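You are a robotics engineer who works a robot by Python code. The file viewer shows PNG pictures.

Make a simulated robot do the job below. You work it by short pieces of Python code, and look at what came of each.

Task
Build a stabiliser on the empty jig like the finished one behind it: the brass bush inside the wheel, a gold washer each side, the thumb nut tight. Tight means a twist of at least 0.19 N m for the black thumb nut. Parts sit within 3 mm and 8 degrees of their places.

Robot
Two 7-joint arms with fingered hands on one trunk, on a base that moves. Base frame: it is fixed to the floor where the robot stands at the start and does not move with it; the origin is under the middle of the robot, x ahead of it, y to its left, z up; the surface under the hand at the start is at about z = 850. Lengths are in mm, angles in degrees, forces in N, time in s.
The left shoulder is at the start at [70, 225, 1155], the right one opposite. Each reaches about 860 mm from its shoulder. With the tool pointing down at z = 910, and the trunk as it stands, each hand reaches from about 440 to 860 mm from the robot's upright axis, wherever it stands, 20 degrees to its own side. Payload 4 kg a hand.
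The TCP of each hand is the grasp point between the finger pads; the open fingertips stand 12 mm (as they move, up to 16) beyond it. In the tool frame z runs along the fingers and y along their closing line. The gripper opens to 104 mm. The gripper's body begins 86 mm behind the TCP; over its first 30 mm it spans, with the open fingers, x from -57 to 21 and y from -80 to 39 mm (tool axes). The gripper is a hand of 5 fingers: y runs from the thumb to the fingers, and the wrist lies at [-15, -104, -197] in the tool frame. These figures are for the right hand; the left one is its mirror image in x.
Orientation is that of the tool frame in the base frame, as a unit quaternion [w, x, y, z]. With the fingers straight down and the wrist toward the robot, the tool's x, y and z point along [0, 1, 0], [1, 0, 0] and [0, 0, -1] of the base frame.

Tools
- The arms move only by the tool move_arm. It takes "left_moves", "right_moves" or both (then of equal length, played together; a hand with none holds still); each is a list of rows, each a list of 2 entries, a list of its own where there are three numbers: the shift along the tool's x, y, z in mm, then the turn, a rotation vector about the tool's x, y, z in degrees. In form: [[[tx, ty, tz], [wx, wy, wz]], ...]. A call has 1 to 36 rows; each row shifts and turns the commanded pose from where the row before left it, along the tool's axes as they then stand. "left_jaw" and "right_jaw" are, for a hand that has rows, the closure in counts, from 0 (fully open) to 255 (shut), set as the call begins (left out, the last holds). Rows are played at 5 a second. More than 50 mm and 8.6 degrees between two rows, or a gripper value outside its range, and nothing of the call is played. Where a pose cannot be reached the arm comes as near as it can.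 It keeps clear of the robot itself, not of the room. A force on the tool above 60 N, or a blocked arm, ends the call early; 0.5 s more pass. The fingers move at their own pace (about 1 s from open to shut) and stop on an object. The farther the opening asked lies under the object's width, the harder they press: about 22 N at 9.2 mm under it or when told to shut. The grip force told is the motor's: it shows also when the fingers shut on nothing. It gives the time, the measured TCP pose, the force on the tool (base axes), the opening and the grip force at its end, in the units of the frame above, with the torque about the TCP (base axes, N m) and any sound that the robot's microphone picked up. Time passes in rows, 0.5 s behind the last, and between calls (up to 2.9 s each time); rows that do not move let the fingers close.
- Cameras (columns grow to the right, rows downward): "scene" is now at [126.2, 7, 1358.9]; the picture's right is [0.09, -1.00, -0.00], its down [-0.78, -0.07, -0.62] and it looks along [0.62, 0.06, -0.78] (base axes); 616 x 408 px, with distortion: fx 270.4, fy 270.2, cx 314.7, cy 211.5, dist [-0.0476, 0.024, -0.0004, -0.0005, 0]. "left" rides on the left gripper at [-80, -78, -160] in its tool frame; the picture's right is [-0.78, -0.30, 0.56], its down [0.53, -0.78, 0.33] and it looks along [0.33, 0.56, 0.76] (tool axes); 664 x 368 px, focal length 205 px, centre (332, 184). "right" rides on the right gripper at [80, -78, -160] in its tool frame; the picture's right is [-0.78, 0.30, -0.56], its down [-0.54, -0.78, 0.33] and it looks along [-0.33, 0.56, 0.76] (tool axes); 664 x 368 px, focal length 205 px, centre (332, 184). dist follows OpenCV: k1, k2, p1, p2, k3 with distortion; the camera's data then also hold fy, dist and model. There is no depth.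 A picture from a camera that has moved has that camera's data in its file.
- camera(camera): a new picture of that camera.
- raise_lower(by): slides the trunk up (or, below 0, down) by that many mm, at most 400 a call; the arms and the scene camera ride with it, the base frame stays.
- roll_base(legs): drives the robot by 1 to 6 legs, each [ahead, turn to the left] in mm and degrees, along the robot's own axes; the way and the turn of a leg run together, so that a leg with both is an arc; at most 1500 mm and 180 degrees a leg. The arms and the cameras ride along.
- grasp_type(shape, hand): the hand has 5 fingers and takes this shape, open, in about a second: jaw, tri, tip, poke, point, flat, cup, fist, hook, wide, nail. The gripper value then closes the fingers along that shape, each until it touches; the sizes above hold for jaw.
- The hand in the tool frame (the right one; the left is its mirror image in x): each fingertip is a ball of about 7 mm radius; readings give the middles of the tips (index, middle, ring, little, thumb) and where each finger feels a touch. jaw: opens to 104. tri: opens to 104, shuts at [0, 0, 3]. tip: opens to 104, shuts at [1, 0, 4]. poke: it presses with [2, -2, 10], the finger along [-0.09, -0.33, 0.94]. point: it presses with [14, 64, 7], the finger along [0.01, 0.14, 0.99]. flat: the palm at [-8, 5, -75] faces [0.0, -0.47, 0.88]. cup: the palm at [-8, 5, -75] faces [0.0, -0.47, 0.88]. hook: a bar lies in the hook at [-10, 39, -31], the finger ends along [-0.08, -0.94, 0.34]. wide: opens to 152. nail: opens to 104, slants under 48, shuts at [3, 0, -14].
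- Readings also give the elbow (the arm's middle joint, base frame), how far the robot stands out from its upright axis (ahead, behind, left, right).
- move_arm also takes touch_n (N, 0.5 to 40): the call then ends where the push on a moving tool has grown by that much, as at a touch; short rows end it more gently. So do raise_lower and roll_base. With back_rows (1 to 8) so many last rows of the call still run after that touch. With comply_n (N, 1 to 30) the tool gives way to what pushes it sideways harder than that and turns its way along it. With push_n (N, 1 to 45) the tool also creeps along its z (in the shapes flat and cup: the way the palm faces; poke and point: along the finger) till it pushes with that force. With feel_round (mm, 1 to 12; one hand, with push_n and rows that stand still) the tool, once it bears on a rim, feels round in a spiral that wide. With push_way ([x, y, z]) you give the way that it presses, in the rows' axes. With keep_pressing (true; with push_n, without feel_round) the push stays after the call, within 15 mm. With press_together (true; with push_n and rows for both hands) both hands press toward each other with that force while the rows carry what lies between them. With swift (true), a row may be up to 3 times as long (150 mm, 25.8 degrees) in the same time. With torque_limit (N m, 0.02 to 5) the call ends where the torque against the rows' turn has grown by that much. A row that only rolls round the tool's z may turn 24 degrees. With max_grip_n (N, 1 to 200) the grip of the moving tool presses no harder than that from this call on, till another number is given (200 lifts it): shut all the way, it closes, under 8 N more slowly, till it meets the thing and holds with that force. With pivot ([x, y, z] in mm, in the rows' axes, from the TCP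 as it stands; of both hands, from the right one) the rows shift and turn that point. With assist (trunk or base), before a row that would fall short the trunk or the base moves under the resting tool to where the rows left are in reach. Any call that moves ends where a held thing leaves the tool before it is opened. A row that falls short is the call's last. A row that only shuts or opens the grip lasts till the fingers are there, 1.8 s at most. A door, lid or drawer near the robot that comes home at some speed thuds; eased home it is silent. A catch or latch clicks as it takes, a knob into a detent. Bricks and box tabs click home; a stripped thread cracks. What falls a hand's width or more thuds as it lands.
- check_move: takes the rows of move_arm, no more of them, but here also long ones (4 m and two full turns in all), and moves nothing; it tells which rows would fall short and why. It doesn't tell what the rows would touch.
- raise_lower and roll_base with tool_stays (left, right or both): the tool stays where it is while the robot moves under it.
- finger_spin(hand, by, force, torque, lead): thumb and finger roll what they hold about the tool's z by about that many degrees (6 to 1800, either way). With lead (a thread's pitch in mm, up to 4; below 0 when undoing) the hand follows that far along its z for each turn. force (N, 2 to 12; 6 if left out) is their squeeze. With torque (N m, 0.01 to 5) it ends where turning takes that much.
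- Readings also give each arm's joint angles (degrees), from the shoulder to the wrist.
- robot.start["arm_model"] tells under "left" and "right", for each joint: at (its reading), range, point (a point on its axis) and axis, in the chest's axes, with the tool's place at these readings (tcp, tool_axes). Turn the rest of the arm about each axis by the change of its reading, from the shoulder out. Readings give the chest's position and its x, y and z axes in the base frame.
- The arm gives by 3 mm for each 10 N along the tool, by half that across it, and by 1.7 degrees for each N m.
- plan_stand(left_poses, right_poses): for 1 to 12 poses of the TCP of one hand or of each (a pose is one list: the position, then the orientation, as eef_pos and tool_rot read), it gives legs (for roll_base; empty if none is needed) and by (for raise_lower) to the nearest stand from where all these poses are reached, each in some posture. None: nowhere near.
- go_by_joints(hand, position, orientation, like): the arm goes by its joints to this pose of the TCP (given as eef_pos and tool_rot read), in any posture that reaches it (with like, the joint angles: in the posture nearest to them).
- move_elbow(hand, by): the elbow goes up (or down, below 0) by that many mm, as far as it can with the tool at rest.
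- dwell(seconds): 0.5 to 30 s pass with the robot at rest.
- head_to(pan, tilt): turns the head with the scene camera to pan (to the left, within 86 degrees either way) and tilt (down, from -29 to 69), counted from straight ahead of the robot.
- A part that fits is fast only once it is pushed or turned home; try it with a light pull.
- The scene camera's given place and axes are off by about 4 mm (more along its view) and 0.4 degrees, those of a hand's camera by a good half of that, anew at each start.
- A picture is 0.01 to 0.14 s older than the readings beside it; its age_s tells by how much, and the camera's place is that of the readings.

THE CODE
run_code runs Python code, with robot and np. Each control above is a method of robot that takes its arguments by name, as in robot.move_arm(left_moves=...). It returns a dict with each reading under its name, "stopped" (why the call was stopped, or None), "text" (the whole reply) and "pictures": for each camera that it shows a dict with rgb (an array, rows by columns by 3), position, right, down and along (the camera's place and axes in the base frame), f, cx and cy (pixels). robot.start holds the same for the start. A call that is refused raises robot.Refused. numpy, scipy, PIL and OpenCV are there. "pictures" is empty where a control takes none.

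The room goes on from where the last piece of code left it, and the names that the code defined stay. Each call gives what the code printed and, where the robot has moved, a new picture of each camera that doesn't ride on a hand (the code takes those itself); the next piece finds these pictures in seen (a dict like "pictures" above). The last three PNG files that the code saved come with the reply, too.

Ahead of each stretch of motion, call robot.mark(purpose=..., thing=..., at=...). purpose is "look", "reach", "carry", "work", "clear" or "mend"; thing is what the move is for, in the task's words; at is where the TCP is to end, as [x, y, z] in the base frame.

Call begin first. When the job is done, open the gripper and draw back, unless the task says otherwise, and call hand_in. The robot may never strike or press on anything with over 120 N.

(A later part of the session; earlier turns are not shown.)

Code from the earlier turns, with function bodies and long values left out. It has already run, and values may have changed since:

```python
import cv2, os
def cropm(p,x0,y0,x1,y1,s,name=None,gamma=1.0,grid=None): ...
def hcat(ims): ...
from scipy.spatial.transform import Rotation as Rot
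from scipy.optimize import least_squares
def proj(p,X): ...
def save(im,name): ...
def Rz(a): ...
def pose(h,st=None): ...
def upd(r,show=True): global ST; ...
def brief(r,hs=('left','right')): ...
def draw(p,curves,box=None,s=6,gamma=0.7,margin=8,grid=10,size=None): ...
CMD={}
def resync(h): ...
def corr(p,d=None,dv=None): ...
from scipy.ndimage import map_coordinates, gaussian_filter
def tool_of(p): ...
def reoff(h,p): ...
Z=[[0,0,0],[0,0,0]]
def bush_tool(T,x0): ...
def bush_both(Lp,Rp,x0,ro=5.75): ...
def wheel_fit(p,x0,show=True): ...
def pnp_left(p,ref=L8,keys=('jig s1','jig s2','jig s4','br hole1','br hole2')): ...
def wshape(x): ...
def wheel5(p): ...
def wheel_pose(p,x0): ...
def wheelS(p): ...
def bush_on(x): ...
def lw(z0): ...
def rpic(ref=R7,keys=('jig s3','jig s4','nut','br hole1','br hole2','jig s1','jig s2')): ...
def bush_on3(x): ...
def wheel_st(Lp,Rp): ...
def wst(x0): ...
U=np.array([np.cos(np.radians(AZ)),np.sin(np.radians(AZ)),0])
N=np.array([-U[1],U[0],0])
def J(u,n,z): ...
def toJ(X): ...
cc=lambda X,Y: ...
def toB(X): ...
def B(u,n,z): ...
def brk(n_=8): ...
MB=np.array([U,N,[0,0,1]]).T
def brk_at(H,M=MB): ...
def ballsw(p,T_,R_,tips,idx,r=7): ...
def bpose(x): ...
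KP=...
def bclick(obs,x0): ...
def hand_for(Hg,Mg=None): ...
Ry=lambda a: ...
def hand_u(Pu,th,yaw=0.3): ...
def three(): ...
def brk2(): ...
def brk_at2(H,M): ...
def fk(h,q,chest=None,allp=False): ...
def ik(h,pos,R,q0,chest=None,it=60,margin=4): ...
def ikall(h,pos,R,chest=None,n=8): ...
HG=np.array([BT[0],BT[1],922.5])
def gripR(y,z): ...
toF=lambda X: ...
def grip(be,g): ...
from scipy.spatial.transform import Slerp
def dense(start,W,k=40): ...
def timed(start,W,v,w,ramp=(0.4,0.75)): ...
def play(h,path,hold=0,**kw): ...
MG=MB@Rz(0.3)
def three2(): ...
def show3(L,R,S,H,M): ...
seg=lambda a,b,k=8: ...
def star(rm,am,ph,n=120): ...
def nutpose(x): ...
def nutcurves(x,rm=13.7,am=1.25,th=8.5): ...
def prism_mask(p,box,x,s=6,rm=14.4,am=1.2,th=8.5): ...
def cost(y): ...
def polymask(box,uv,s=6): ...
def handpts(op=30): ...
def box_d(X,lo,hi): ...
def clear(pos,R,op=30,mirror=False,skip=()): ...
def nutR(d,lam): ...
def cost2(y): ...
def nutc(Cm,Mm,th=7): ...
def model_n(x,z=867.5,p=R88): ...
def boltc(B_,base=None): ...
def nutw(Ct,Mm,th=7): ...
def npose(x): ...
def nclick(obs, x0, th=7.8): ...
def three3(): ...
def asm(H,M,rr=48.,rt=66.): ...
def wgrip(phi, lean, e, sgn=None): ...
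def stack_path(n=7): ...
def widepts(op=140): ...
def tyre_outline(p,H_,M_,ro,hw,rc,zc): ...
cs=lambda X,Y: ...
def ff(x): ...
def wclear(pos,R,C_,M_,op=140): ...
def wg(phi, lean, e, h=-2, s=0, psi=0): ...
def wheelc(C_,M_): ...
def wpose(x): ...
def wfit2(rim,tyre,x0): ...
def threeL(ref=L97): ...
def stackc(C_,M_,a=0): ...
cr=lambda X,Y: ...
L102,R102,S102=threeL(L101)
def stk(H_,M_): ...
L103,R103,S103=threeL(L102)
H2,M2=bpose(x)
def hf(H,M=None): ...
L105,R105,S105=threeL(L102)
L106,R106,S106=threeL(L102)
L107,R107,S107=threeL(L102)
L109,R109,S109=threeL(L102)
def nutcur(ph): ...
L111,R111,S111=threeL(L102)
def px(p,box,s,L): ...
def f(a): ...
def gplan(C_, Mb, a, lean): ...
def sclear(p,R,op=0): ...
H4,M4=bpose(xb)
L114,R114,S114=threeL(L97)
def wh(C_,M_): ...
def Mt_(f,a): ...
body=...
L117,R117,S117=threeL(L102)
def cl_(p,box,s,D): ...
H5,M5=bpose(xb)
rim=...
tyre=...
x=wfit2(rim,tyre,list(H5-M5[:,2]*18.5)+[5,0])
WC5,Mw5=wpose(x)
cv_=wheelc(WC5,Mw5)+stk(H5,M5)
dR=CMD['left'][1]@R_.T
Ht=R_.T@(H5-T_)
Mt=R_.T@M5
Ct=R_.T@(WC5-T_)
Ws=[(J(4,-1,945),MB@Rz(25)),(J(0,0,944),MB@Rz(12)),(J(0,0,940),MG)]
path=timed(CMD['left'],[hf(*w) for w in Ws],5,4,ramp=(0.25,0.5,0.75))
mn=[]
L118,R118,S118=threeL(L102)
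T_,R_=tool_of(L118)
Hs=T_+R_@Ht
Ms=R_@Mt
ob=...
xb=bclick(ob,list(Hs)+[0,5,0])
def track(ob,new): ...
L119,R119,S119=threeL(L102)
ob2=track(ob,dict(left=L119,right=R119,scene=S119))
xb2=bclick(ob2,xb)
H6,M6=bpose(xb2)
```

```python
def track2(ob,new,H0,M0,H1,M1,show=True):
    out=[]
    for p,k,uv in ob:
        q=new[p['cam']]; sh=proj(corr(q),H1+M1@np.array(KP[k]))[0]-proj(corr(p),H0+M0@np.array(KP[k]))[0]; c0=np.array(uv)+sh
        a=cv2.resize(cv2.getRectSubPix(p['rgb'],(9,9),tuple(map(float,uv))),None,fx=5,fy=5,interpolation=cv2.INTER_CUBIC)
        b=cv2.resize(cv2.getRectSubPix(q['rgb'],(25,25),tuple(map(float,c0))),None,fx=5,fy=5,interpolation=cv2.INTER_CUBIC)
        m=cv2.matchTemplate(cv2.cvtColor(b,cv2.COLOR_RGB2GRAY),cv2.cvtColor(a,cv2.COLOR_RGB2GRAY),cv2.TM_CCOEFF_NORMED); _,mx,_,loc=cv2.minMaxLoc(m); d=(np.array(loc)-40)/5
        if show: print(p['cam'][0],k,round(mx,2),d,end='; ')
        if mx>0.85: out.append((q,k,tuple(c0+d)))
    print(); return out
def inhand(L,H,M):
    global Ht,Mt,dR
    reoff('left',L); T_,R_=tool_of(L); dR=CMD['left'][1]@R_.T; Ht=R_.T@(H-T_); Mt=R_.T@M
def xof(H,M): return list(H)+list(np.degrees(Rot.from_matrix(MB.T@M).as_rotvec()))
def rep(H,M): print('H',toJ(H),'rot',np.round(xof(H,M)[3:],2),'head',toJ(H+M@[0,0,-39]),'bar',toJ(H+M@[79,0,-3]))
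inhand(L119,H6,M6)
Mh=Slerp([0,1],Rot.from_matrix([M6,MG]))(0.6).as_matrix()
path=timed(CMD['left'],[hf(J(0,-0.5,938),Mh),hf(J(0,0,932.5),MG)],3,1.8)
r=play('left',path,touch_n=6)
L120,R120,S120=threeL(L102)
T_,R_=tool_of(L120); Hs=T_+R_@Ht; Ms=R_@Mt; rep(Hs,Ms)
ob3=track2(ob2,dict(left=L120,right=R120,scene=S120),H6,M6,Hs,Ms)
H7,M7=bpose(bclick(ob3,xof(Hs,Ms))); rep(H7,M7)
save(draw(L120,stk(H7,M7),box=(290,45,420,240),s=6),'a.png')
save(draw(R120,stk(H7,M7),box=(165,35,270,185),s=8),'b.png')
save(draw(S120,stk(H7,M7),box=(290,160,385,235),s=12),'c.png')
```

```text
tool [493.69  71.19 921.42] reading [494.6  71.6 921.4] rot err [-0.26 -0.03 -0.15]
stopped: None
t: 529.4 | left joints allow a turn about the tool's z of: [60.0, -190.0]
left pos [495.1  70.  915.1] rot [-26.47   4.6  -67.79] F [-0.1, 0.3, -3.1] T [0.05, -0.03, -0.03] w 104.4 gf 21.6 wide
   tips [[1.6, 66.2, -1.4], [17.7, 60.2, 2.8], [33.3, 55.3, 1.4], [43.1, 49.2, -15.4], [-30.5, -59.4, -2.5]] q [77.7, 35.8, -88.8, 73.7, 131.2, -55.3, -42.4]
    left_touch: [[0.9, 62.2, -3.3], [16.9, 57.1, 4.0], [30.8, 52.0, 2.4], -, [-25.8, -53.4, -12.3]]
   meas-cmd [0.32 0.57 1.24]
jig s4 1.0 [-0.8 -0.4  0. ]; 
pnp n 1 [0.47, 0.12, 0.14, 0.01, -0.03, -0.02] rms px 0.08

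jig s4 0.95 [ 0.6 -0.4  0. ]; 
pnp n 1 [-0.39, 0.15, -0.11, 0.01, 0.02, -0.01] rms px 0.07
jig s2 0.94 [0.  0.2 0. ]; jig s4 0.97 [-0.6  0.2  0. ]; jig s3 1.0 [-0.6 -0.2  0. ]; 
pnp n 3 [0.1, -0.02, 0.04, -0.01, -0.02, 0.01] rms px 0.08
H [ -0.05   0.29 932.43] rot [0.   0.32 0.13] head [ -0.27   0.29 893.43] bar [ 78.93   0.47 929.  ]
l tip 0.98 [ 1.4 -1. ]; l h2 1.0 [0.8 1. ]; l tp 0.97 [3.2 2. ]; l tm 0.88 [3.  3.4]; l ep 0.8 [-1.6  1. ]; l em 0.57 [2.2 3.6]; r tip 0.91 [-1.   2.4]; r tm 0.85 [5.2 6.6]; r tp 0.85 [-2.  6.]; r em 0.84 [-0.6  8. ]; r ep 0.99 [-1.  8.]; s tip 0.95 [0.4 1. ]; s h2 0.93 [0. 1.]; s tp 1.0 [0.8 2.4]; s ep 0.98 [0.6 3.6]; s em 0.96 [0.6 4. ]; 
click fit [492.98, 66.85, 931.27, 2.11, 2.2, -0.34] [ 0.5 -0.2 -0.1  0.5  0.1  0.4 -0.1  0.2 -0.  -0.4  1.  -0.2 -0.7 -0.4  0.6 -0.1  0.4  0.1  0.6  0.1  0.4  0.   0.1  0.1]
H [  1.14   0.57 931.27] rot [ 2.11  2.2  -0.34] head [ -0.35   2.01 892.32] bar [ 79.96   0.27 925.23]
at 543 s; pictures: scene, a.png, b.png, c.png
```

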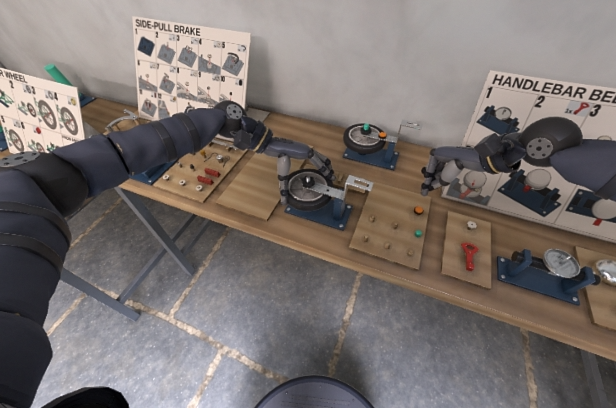

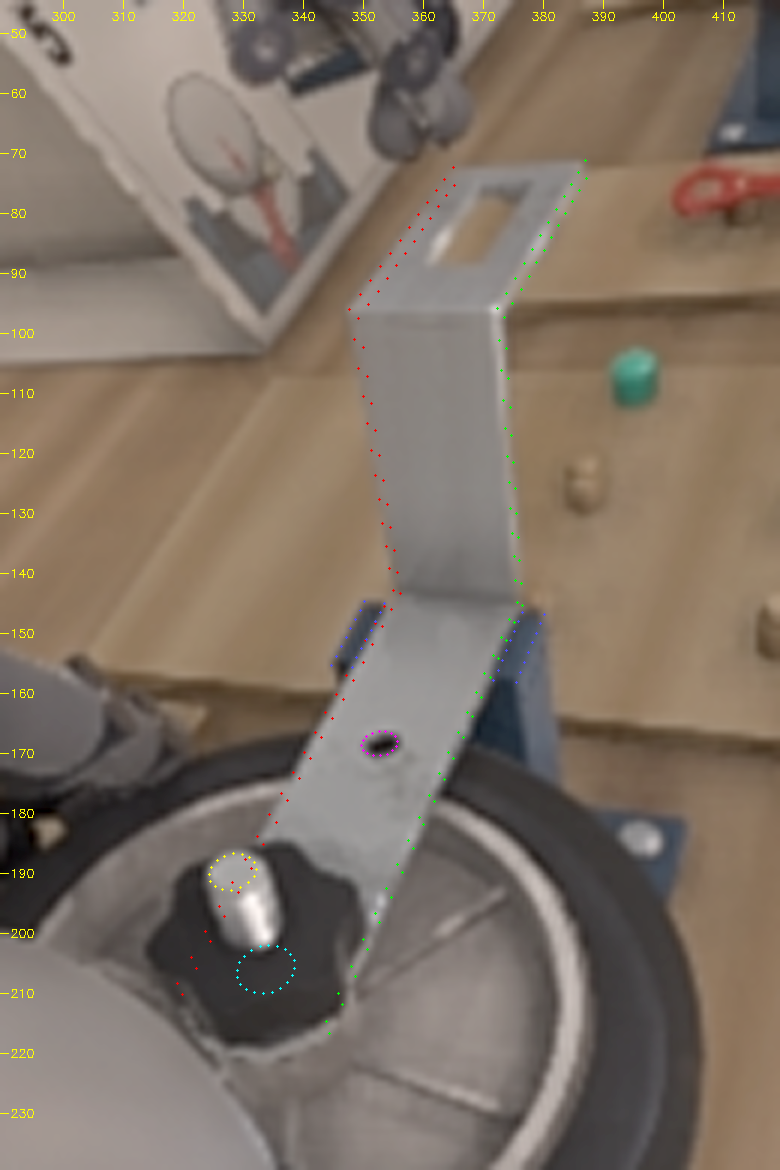

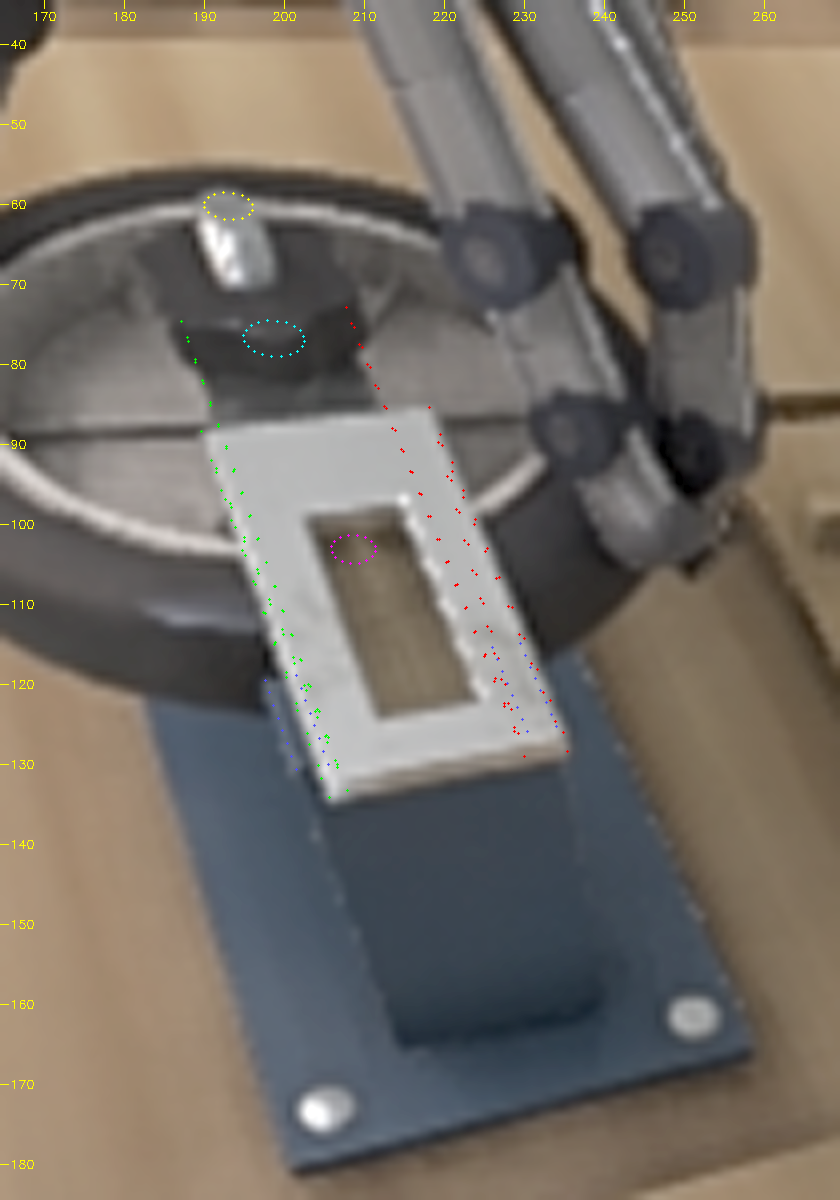

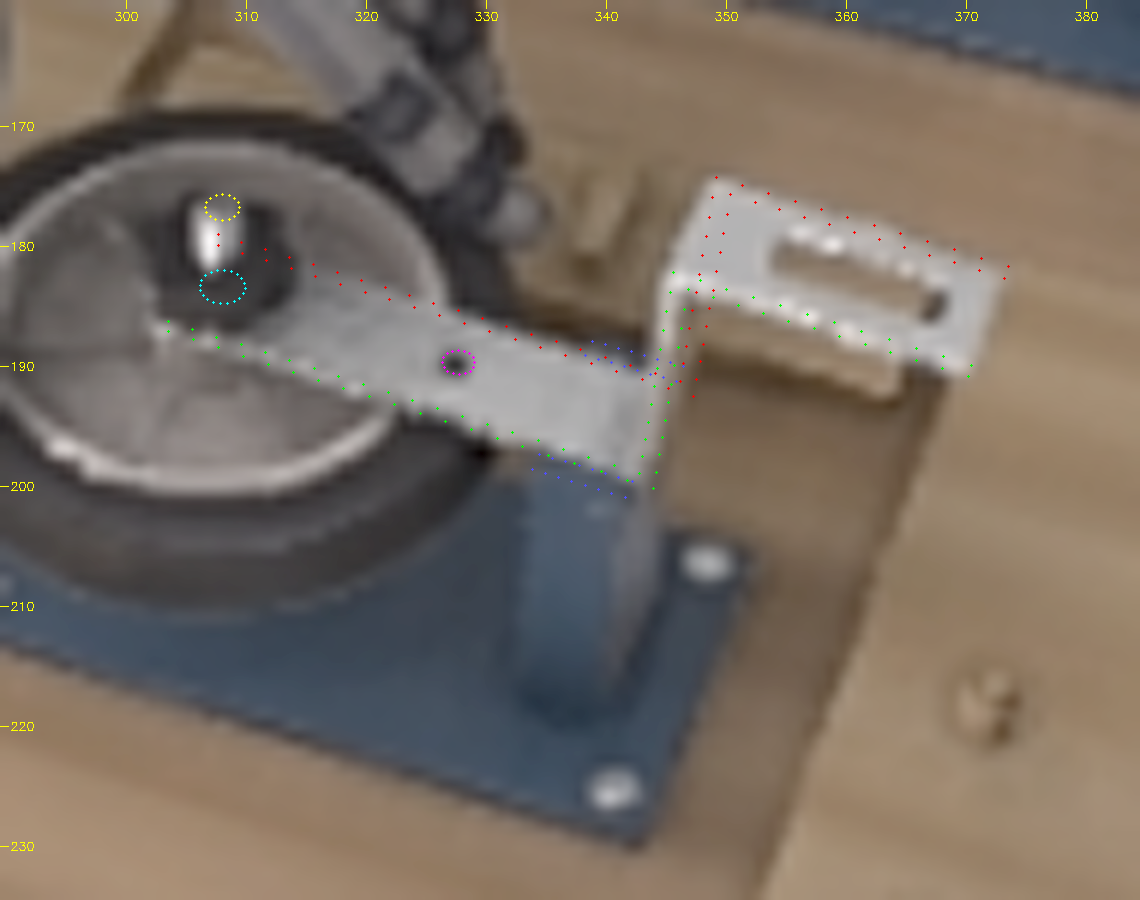

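```python
inhand(L120,H7,M7)
a_=hf(J(0,-0.1,930.5),MG)
path=timed(CMD['left'],[a_],1.5,1.2,ramp=(0.6,))+[(a_[0]-[0,0,dz],a_[1]) for dz in (1,2.2,3.4,4.6,5.8,7,8,8.8,9.6,10.4,11.2,12)]
r=play('left',path,touch_n=6)
L121,R121,S121=threeL(L102)
T_,R_=tool_of(L121); Hs=T_+R_@Ht; Ms=R_@Mt; rep(Hs,Ms)
save(draw(L121,stk(HG,MG),box=(290,45,420,240),s=6),'a.png')
save(draw(R121,stk(HG,MG),box=(165,35,270,185),s=8),'b.png')
save(draw(S121,stk(HG,MG),box=(290,160,385,235),s=12),'c.png')
```

```text
tool [495.11  69.49 913.81] reading [495.1  70.  915.1] rot err [ 0.04 -0.12 -0.31]
stopped: stopped in row 13 (left hand): the force on the tool changed by as much as was asked; the commanded pose now lies on the row's line, as far along as the tool got
t: 548.3 | left joints allow a turn about the tool's z of: [50.0, -190.0] | stopped in row 13 (left hand): the force on the tool changed by as much as was asked; the commanded pose now lies on the row's line, as far along as the tool got
left pos [494.7  70.1 909.2] rot [-29.08   5.82 -66.83] F [-0.2, -0.2, -0.3] T [0.07, 0.0, 0.04] w 104.4 gf 22.2 wide
   tips [[1.9, 65.4, -1.6], [18.1, 60.3, 4.1], [31.7, 55.3, 1.4], [43.1, 49.2, -15.4], [-31.1, -58.8, -2.3]] q [76.1, 35.2, -87.6, 71.3, 132.9, -56.9, -42.8]
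    left_touch: [[1.4, 61.8, -2.5], [17.4, 57.1, 3.1], [28.6, 50.8, 1.7], -, [-26.8, -54.6, -12.4]]
   meas-cmd [0. 0. 0.]
jig s4 1.0 [-0.8 -0.6  0. ]; 
pnp n 1 [0.45, 0.2, 0.19, 0.02, -0.03, -0.02] rms px 0.09

jig s4 0.88 [ 0.4 -1.2  0. ]; 
pnp n 1 [-0.28, 0.45, -0.35, 0.03, 0.01, -0.01] rms px 0.1
jig s2 0.96 [0. 0. 0.]; jig s4 0.97 [-0.6  0.2  0. ]; jig s3 1.0 [-0.6  0.   0. ]; 
pnp n 3 [0.08, -0.02, 0.07, -0.01, -0.02, 0.01] rms px 0.07
H [ -0.16   0.82 925.86] rot [-0.03  0.08  0.31] head [ -0.22   0.8  886.86] bar [ 78.83   1.24 922.74]
at 562 s; pictures: scene, a.png, b.png, c.png
```

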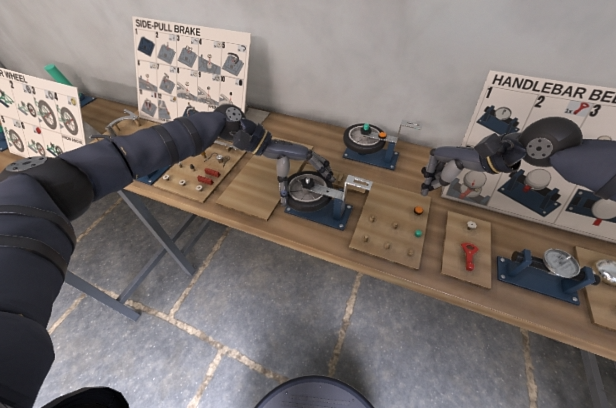

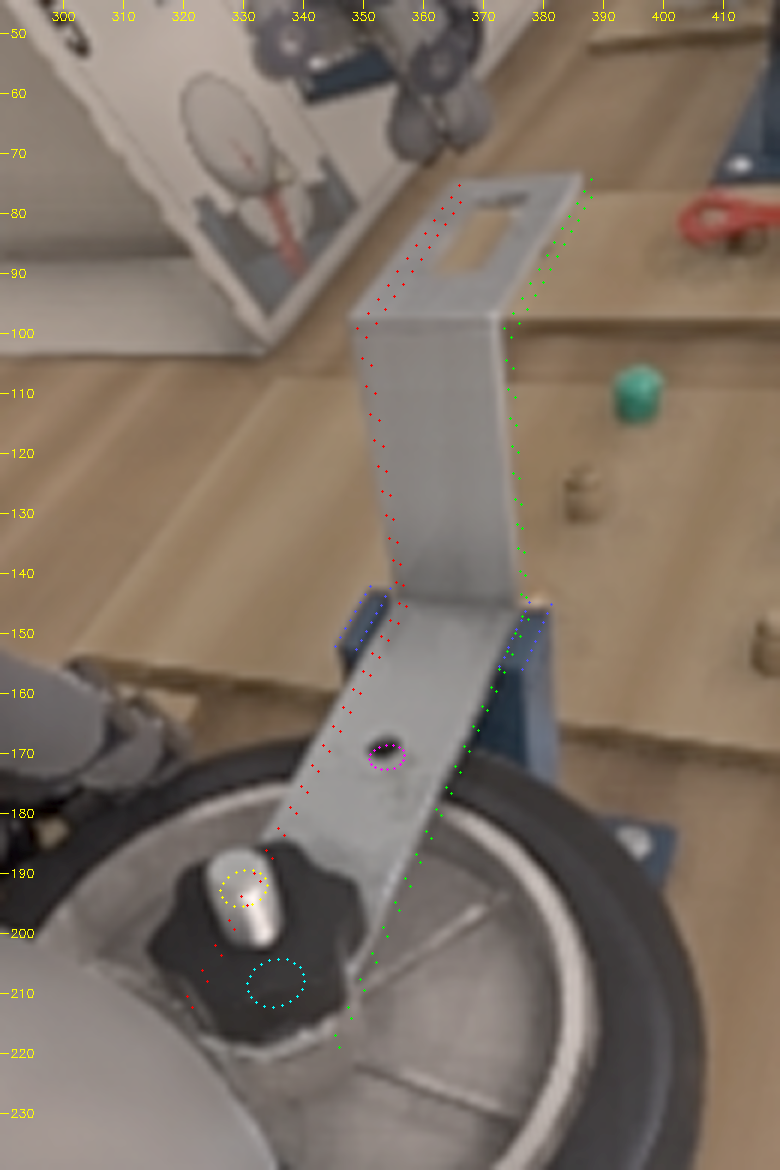

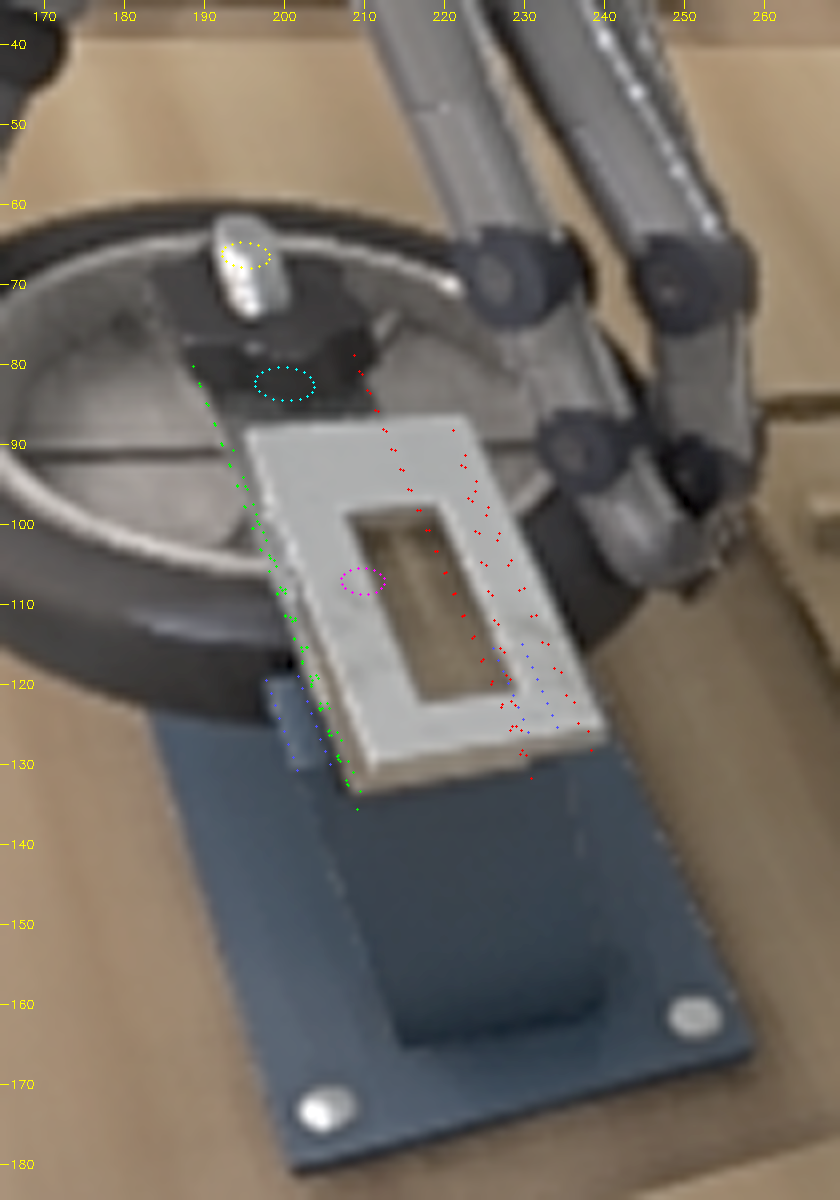

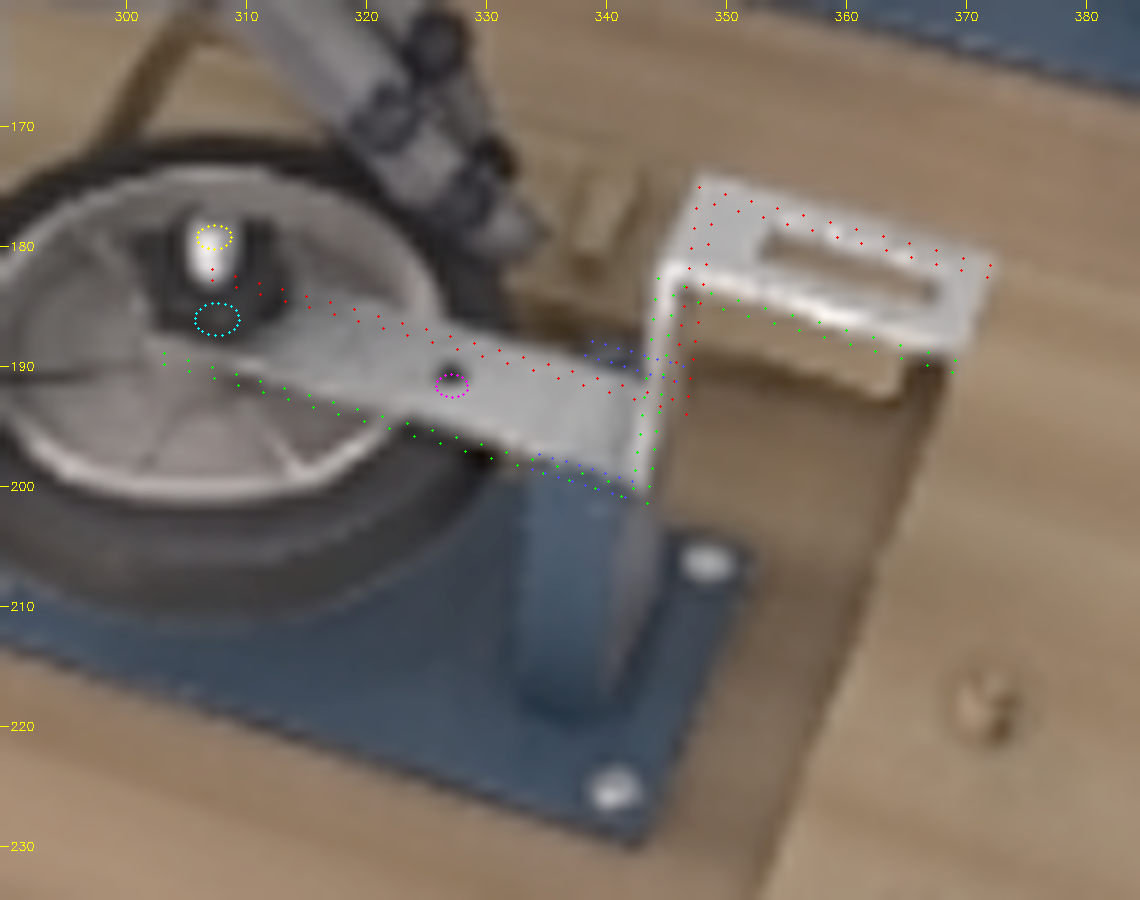

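```python
ob=cl_(L121,(290,45),6,dict(tip=(238,868),h2=(385,747),tp=(349,314),tm=(497,312),ep=(458,179),em=(585,170)))\
  +cl_(R121,(165,35),8,dict(tip=(237,228),tm=(243,433),tp=(465,414),em=(368,769),ep=(608,723)))\
  +cl_(S121,(290,160),12,dict(tip=(212,222),h2=(451,372),tp=(700,173),ep=(1000,256),em=(968,352)))
H8,M8=bpose(bclick(ob,xof(Hs,Ms))); rep(H8,M8)
def nutcur2(H,M,ph):
    s=star(14.2,1.2,ph); return [H+(s+[0,0,10.5])@M.T,H+(s+[0,0,3])@M.T]
bx=(308,178,358,226)
save(hcat([cropm(L121,*bx,9,None,0.4,5)]+[draw(L121,nutcur2(H8,M8,ph),box=bx,s=9,gamma=0.4) for ph in (10,20)]),'a.png')
bx=(305,178,355,226)
save(hcat([draw(L117,nutcur2(H5,M5,ph),box=bx,s=9,gamma=0.4) for ph in (0,10,20)]),'b.png')
# the pocket as seen earlier
uv=proj(corr(R111),J(0,0,888))[0]; print(uv)
ims=[]
for nm in ('R7','R10','L8'):
    p=globals()[nm]; uv=proj(corr(p),J(0,0,888))[0]; print(nm,uv)
    if 20<uv[0]<640 and 20<uv[1]<350: ims.append(cropm(p,int(uv[0])-20,int(uv[1])-20,int(uv[0])+20,int(uv[1])+20,10,None,0.5,10))
save(hcat(ims),'c.png')
```

```text
click fit [492.55, 68.65, 926.84, -0.83, 1.27, 0.81] [-0.1 -0.1 -0.2  0.3  0.2 -0.1  0.1 -0.3 -1.2 -0.  -0.4 -0.1  0.1 -0.  -0.3  0.3 -0.3  0.4  0.2 -0.4 -0.5  0.4  0.2 -0.1 -0.1  0.4  0.5  0.2 -0.3 -0.  -0.3
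 -0.2]
H [ -0.47  -0.35 926.84] rot [-0.83  1.27  0.81] head [ -1.33  -0.92 887.85] bar [ 78.43   0.71 922.08]
[206.99 104.36]
R7 [188.57  25.59]
R10 [308.26 219.97]
L8 [441.31  77.69]
at 562 s; pictures: a.png, b.png, c.png
```

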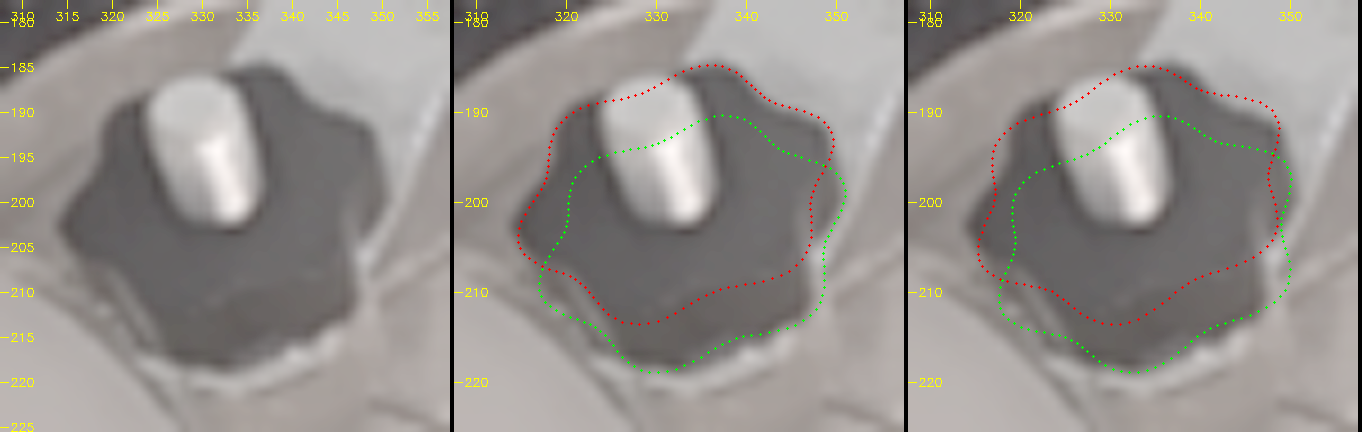

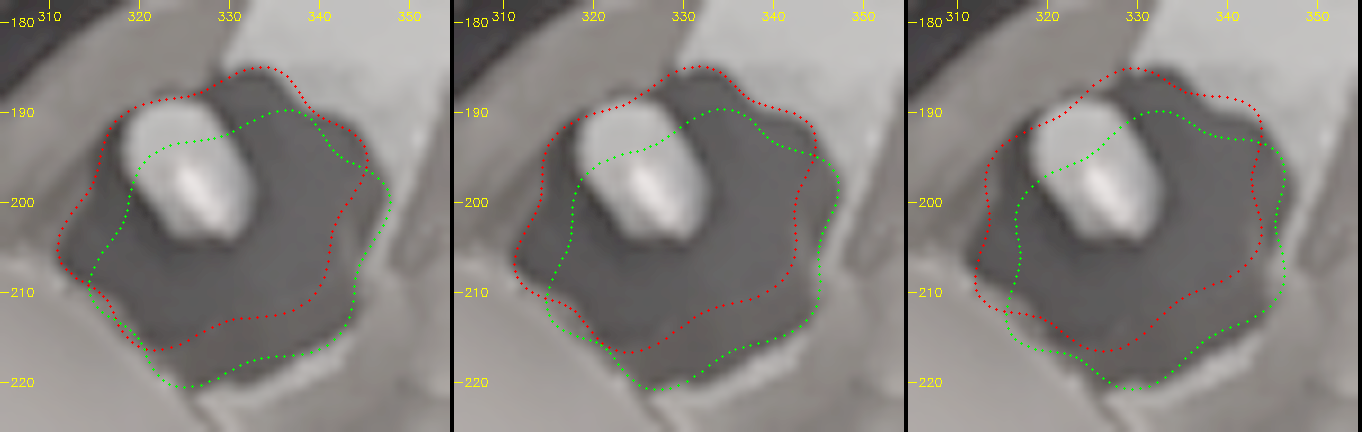

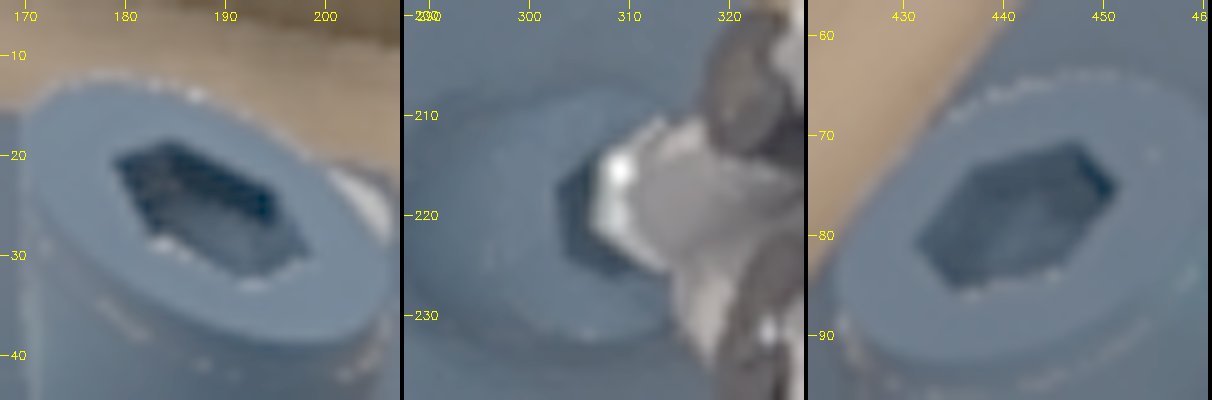

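```python
p0,R0=CMD['left']
d=1.7*U+1.1*N
path=[(p0+d*f-[0,0,0.3*f],R0) for f in (0.25,0.5,0.75,1.0)]+[(p0+d-[0,0,0.3+dz],R0) for dz in (0.8,1.6,2.4,3.2,4.0,4.8,5.6)]
r=play('left',path,touch_n=4)
L122,R122,S122=threeL(L102)
T_,R_=tool_of(L122); print(toJ(T_),toJ(tool_of(L121)[0]))
T1,R1=tool_of(L121); Hs=T_+R_@R1.T@(H8-T1); Ms=R_@R1.T@M8; rep(Hs,Ms)
ob3=track2(ob,dict(left=L122,right=R122,scene=S122),H8,M8,Hs,Ms)
H9,M9=bpose(bclick(ob3,xof(Hs,Ms))); rep(H9,M9)
save(draw(L122,stk(HG,MG),box=(290,45,420,240),s=6),'a.png')
save(draw(R122,stk(HG,MG),box=(165,35,270,185),s=8),'b.png')
```

```text
stopped: stopped in row 8 (left hand): the force on the tool changed by as much as was asked; the commanded pose now lies on the row's line, as far along as the tool got
t: 566.1 | left joints allow a turn about the tool's z of: [50.0, -190.0] | stopped in row 8 (left hand): the force on the tool changed by as much as was asked; the commanded pose now lies on the row's line, as far along as the tool got
left pos [494.8  68.7 908.4] rot [-29.33   5.55 -66.81] F [0.2, 0.0, -1.7] T [0.08, 0.01, 0.02] w 104.8 gf 22.1 wide
   tips [[0.9, 64.5, -1.2], [16.7, 60.4, 3.1], [32.4, 56.2, 1.4], [43.1, 49.2, -15.4], [-31.4, -58.5, -2.3]] q [75.7, 35.0, -87.2, 71.2, 132.8, -56.8, -43.0]
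    left_touch: [[0.4, 61.7, -1.7], [16.0, 58.1, 2.5], [28.6, 51.5, 3.0], -, [-26.5, -55.1, -12.2]]
   meas-cmd [0. 0. 0.]
jig s4 1.0 [-0.8 -0.6  0. ]; 
pnp n 1 [0.45, 0.2, 0.19, 0.02, -0.03, -0.02] rms px 0.09

jig s4 0.88 [ 0.2 -0.6  0. ]; 
pnp n 1 [-0.14, 0.22, -0.18, 0.02, 0.01, -0.01] rms px 0.05
jig s2 0.95 [0.  0.4 0. ]; jig s4 0.97 [-0.6  0.   0. ]; jig s3 0.99 [-0.6 -0.2  0. ]; 
pnp n 3 [0.12, -0.01, 0.01, -0.01, -0.02, 0.01] rms px 0.09
[ -1.38   2.03 907.83] [ -2.65   1.45 908.26]
H [  0.72   0.18 926.42] rot [-0.65  1.    0.92] head [  0.04  -0.27 887.43] bar [ 79.64   1.41 922.03]
l tip 0.95 [ 1.4 -0.2]; l h2 0.99 [0.8 0.2]; l tp 0.88 [2.2 2. ]; l tm 0.91 [2.8 1.2]; l ep 0.95 [0.2 0.8]; l em 0.95 [2.8 1. ]; r tip 0.97 [-0.6  0.4]; r tm 0.81 [-1.2  2.2]; r tp 0.95 [-2.4  1.6]; r em 0.93 [-1.8  2.8]; r ep 0.99 [-2.2  3. ]; s tip 0.98 [0.  0.2]; s h2 0.97 [0.  0.6]; s tp 0.99 [0.2 1. ]; s ep 0.98 [0.2 1.4]; s em 0.94 [-0.2  1.4]; 
click fit [492.16, 67.17, 926.23, 0.79, 1.65, 0.8] [ 0.  -0.  -0.2  0.5  0.4 -1.7 -0.1 -0.4  0.9  0.1 -0.9  0.5 -0.1  0.1  0.3  0.4  0.1 -0.3 -0.3 -0.2  0.2  0.1 -0.   0.2  0.4  0.2 -0.4 -0.1 -0.1 -0.1]
H [  1.06  -0.31 926.23] rot [0.79 1.65 0.8 ] head [ -0.07   0.22 887.25] bar [ 79.93   0.84 920.96]
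at 580 s; pictures: scene, a.png, b.png
```

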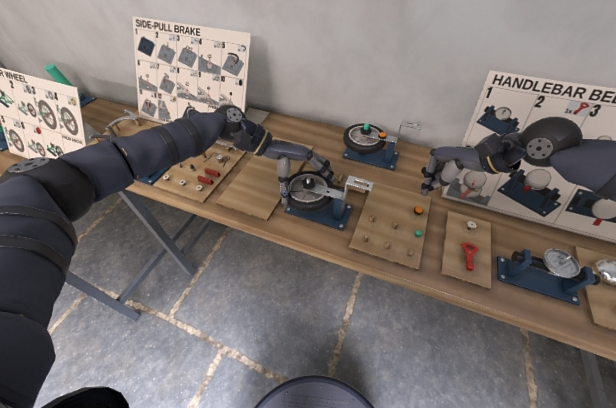

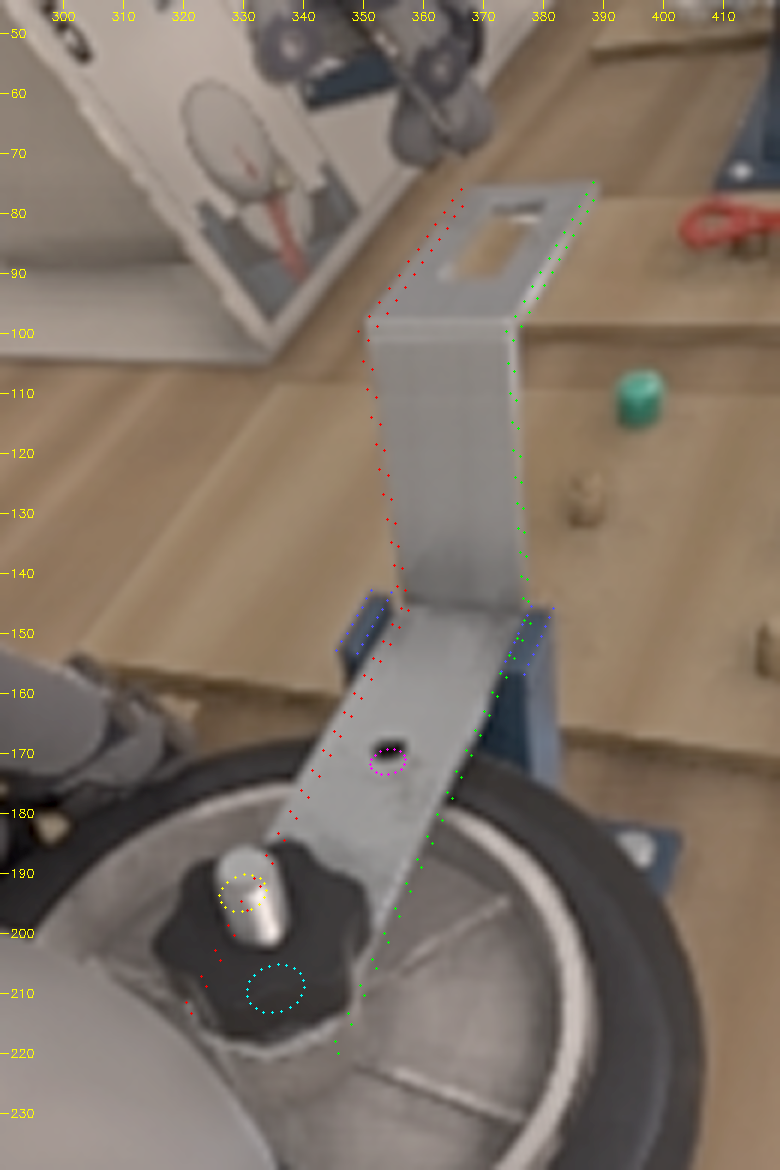

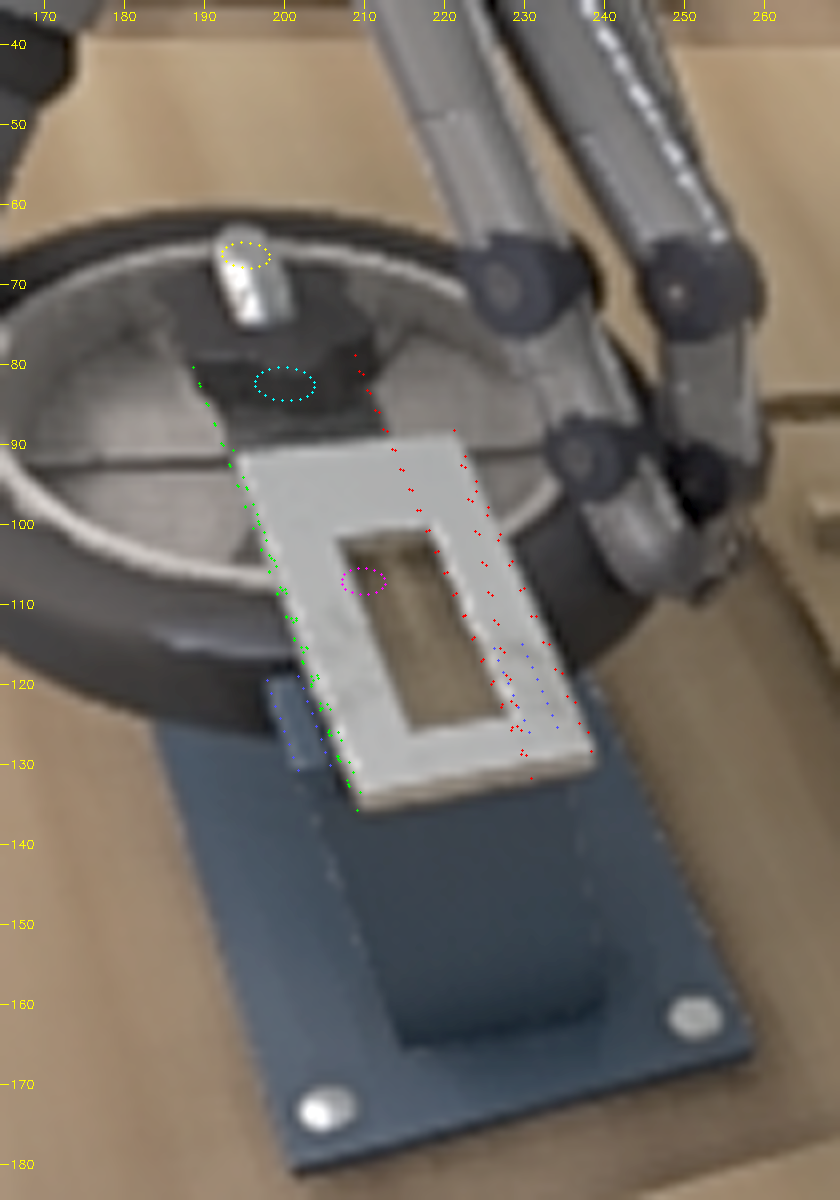

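```python
def nutphase(p,H,M,ph0=8,skip=None):
    q=corr(p); g=gaussian_filter(p['rgb'].astype(float).mean(2),0.5)
    def sil(x):
        im=np.zeros((600,600),np.uint8); c0=proj(q,H+M@[0,0,7])[0]
        for z in np.linspace(3,10.5,8):
            a=proj(q,H+(star(x[3],1.2,x[2],180)+[x[0],x[1],z])@M.T); cv2.fillPoly(im,[np.round(((a-c0)*10+300)*16).astype(np.int32)],255,cv2.LINE_AA,4)
        return cv2.GaussianBlur(im.astype(np.float32)/255,(0,0),7),c0
    m0,c0=sil([0,0,ph0,14.2])
    yy,xx=np.mgrid[0:600:5,0:600:5]; uu=c0[0]+(xx-300)/10; vv=c0[1]+(yy-300)/10
    I=map_coordinates(g,[vv,uu],order=3)
    big=cv2.GaussianBlur(m0,(0,0),12)[::5,::5]; band=(big>0.06)&(big<0.94)
    bolt=np.zeros_like(band)
    for z in np.linspace(10,23,8):
        cb=proj(q,H+M@[0,0,z])[0]; rb=np.linalg.norm(proj(q,H+M@[0,4,z])[0]-cb)*1.25+2.0; bolt|=np.hypot(uu-cb[0],vv-cb[1])<rb
    band&=~bolt
    dark=np.median(I[(big>0.97)&~bolt]); outm=(big<0.06)&(big>0.003)&~bolt
    bg=cv2.GaussianBlur((I*outm).astype(np.float32),(0,0),4)/(cv2.GaussianBlur(outm.astype(np.float32),(0,0),4)+1e-6)
    band&=(bg>dark+20)
    def f(x): m=sil(x)[0][::5,::5]; return ((I-(m*dark+(1-m)*bg))/(bg-dark+1e-3))[band]
    st=np.array([0.1,0.1,1,0.1])
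    s=least_squares(f,[0,0,ph0,14.2],jac=lambda x:np.array([(f(x+e*st)-f(x-e*st))/(2*(e@st)) for e in np.eye(4)]).T,loss='soft_l1',f_scale=0.15)
    print(np.round(s.x,2),'rms',round(float(np.sqrt(np.mean(s.fun**2))),3),band.sum()); return s.x
for nm,p,H,M in (('L103',L103,H2,M2),('L105',L105,HG,MG),('L106',L106,HG,MG),('L107',L107,HG,MG),('L109',L109,HG,MB@Rz(-0.5)),('L114',L114,H4,M4),('L117',L117,H5,M5),('L119',L119,H6,M6),('L120',L120,H7,M7),('L121',L121,H8,M8),('L122',L122,H9,M9)):
    print(nm,end=' '); nutphase(p,H,M)
# same click fit on the seated state, to know its bias
obs5=cl_(L105,(290,45),6,dict(tip=(138,932),h2=(366,752),tp=(338,263),tm=(498,279),ep=(515,40),em=(675,38)))\
  +cl_(R105,(165,35),8,dict(tip=(243,256),tm=(229,428),tp=(452,409),em=(352,755),ep=(590,710)))\
  +cl_(S105,(290,160),12,dict(tip=(213,263),h2=(446,410),tp=(680,203),ep=(975,283),em=(945,388)))
rep(*bpose(bclick(obs5,xof(HG,MG))))
```

```text
L103 [ 0.61 -0.32  7.91 13.66] rms 0.299 1697
L105 [ 0.45  0.07  7.78 13.48] rms 0.358 1688
L106 [-0.22  0.39  9.99 14.2 ] rms 0.2 1364
L107 [-0.59  0.12  9.99 14.11] rms 0.205 1350
L109 [ 0.38  0.71  9.59 14.24] rms 0.366 1202
L114 [ 2.12 -0.75  8.39 14.  ] rms 0.163 1290
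L117 [-0.02  0.11  6.5  14.42] rms 0.254 1519
L119 [-0.11 -0.02  5.76 14.3 ] rms 0.285 1671
L120 [ 0.14  0.03  6.55 14.3 ] rms 0.265 1637
L121 [ 0.08  0.58  5.71 14.19] rms 0.256 1640
L122 [ 0.28  0.76  4.76 14.16] rms 0.241 1641
click fit [492.7, 68.78, 923.12, 0.2, -0.55, 0.5] [-0.   0.9 -0.4  0.2 -0.  -0.  -0.1 -0.2 -0.4 -0.3 -1.  -0.4  0.  -0.4  0.1  1.3 -0.3  1.2 -0.3 -0.1 -0.7  0.6 -0.2 -0.1  0.1  0.   0.8  0.6  0.3  0.1 -0.1
 -0.7]
H [ -0.64  -0.23 923.12] rot [ 0.2  -0.55  0.5 ] head [ -0.27  -0.1  884.13] bar [ 78.38   0.47 920.88]
at 580 s; pictures: none, as the robot has not moved
```

```python
p0,R0=pose('left')
pw=(R0.T@np.array([0,0,-1.])).tolist()
r=upd(robot.move_arm(left_moves=[Z]*2,push_n=8,feel_round=2.5,push_way=pw)); resync('left'); print(r['stopped']); brief(r,['left'])
L123,R123,S123=threeL(L102)
T_,R_=tool_of(L123); print(toJ(T_),toJ(tool_of(L122)[0]))
save(draw(L123,stk(HG,MG),box=(290,45,420,240),s=6),'a.png')
save(draw(R123,stk(HG,MG),box=(165,35,270,185),s=8),'b.png')
```

```text
None
t: 598.5 | left joints allow a turn about the tool's z of: [50.0, -190.0] | the left tool went since the first touch: [-0.6, -0.6, 1.1]
left pos [494.1  67.8 907.3] rot [-29.52   5.56 -66.77] F [1.6, -0.4, -0.8] T [-0.02, 0.0, 0.01] w 98.7 gf 22.1 wide
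   tips [[0.9, 64.4, -0.2], [15.4, 59.0, 3.6], [31.7, 55.7, 1.8], [43.1, 49.2, -15.4], [-32.0, -59.5, -1.8]] q [73.7, 34.9, -83.7, 71.4, 129.9, -58.0, -41.5]
    left_mean force: [0.09, -0.01, 1.67]
    left_touch: [[0.7, 60.6, -0.5], [16.1, 56.0, 2.4], [28.7, 50.8, 2.0], -, [-28.1, -55.0, -11.2]]
jig s4 1.0 [-0.8 -0.4  0. ]; 
pnp n 1 [0.47, 0.12, 0.14, 0.01, -0.03, -0.02] rms px 0.08

jig s4 0.93 [-0.8 -1.2  0. ]; 
pnp n 1 [0.51, 0.42, -0.38, 0.03, -0.02, 0.02] rms px 0.12
jig s2 0.95 [0.  0.2 0. ]; jig s4 0.96 [-0.8  0.   0. ]; jig s3 1.0 [-0.8  0.   0. ]; 
pnp n 3 [0.13, -0.01, 0.06, -0.01, -0.02, 0.01] rms px 0.09
[ -0.01   1.33 908.3 ] [ -1.38   2.03 907.83]
at 612 s; pictures: scene, a.png, b.png
```

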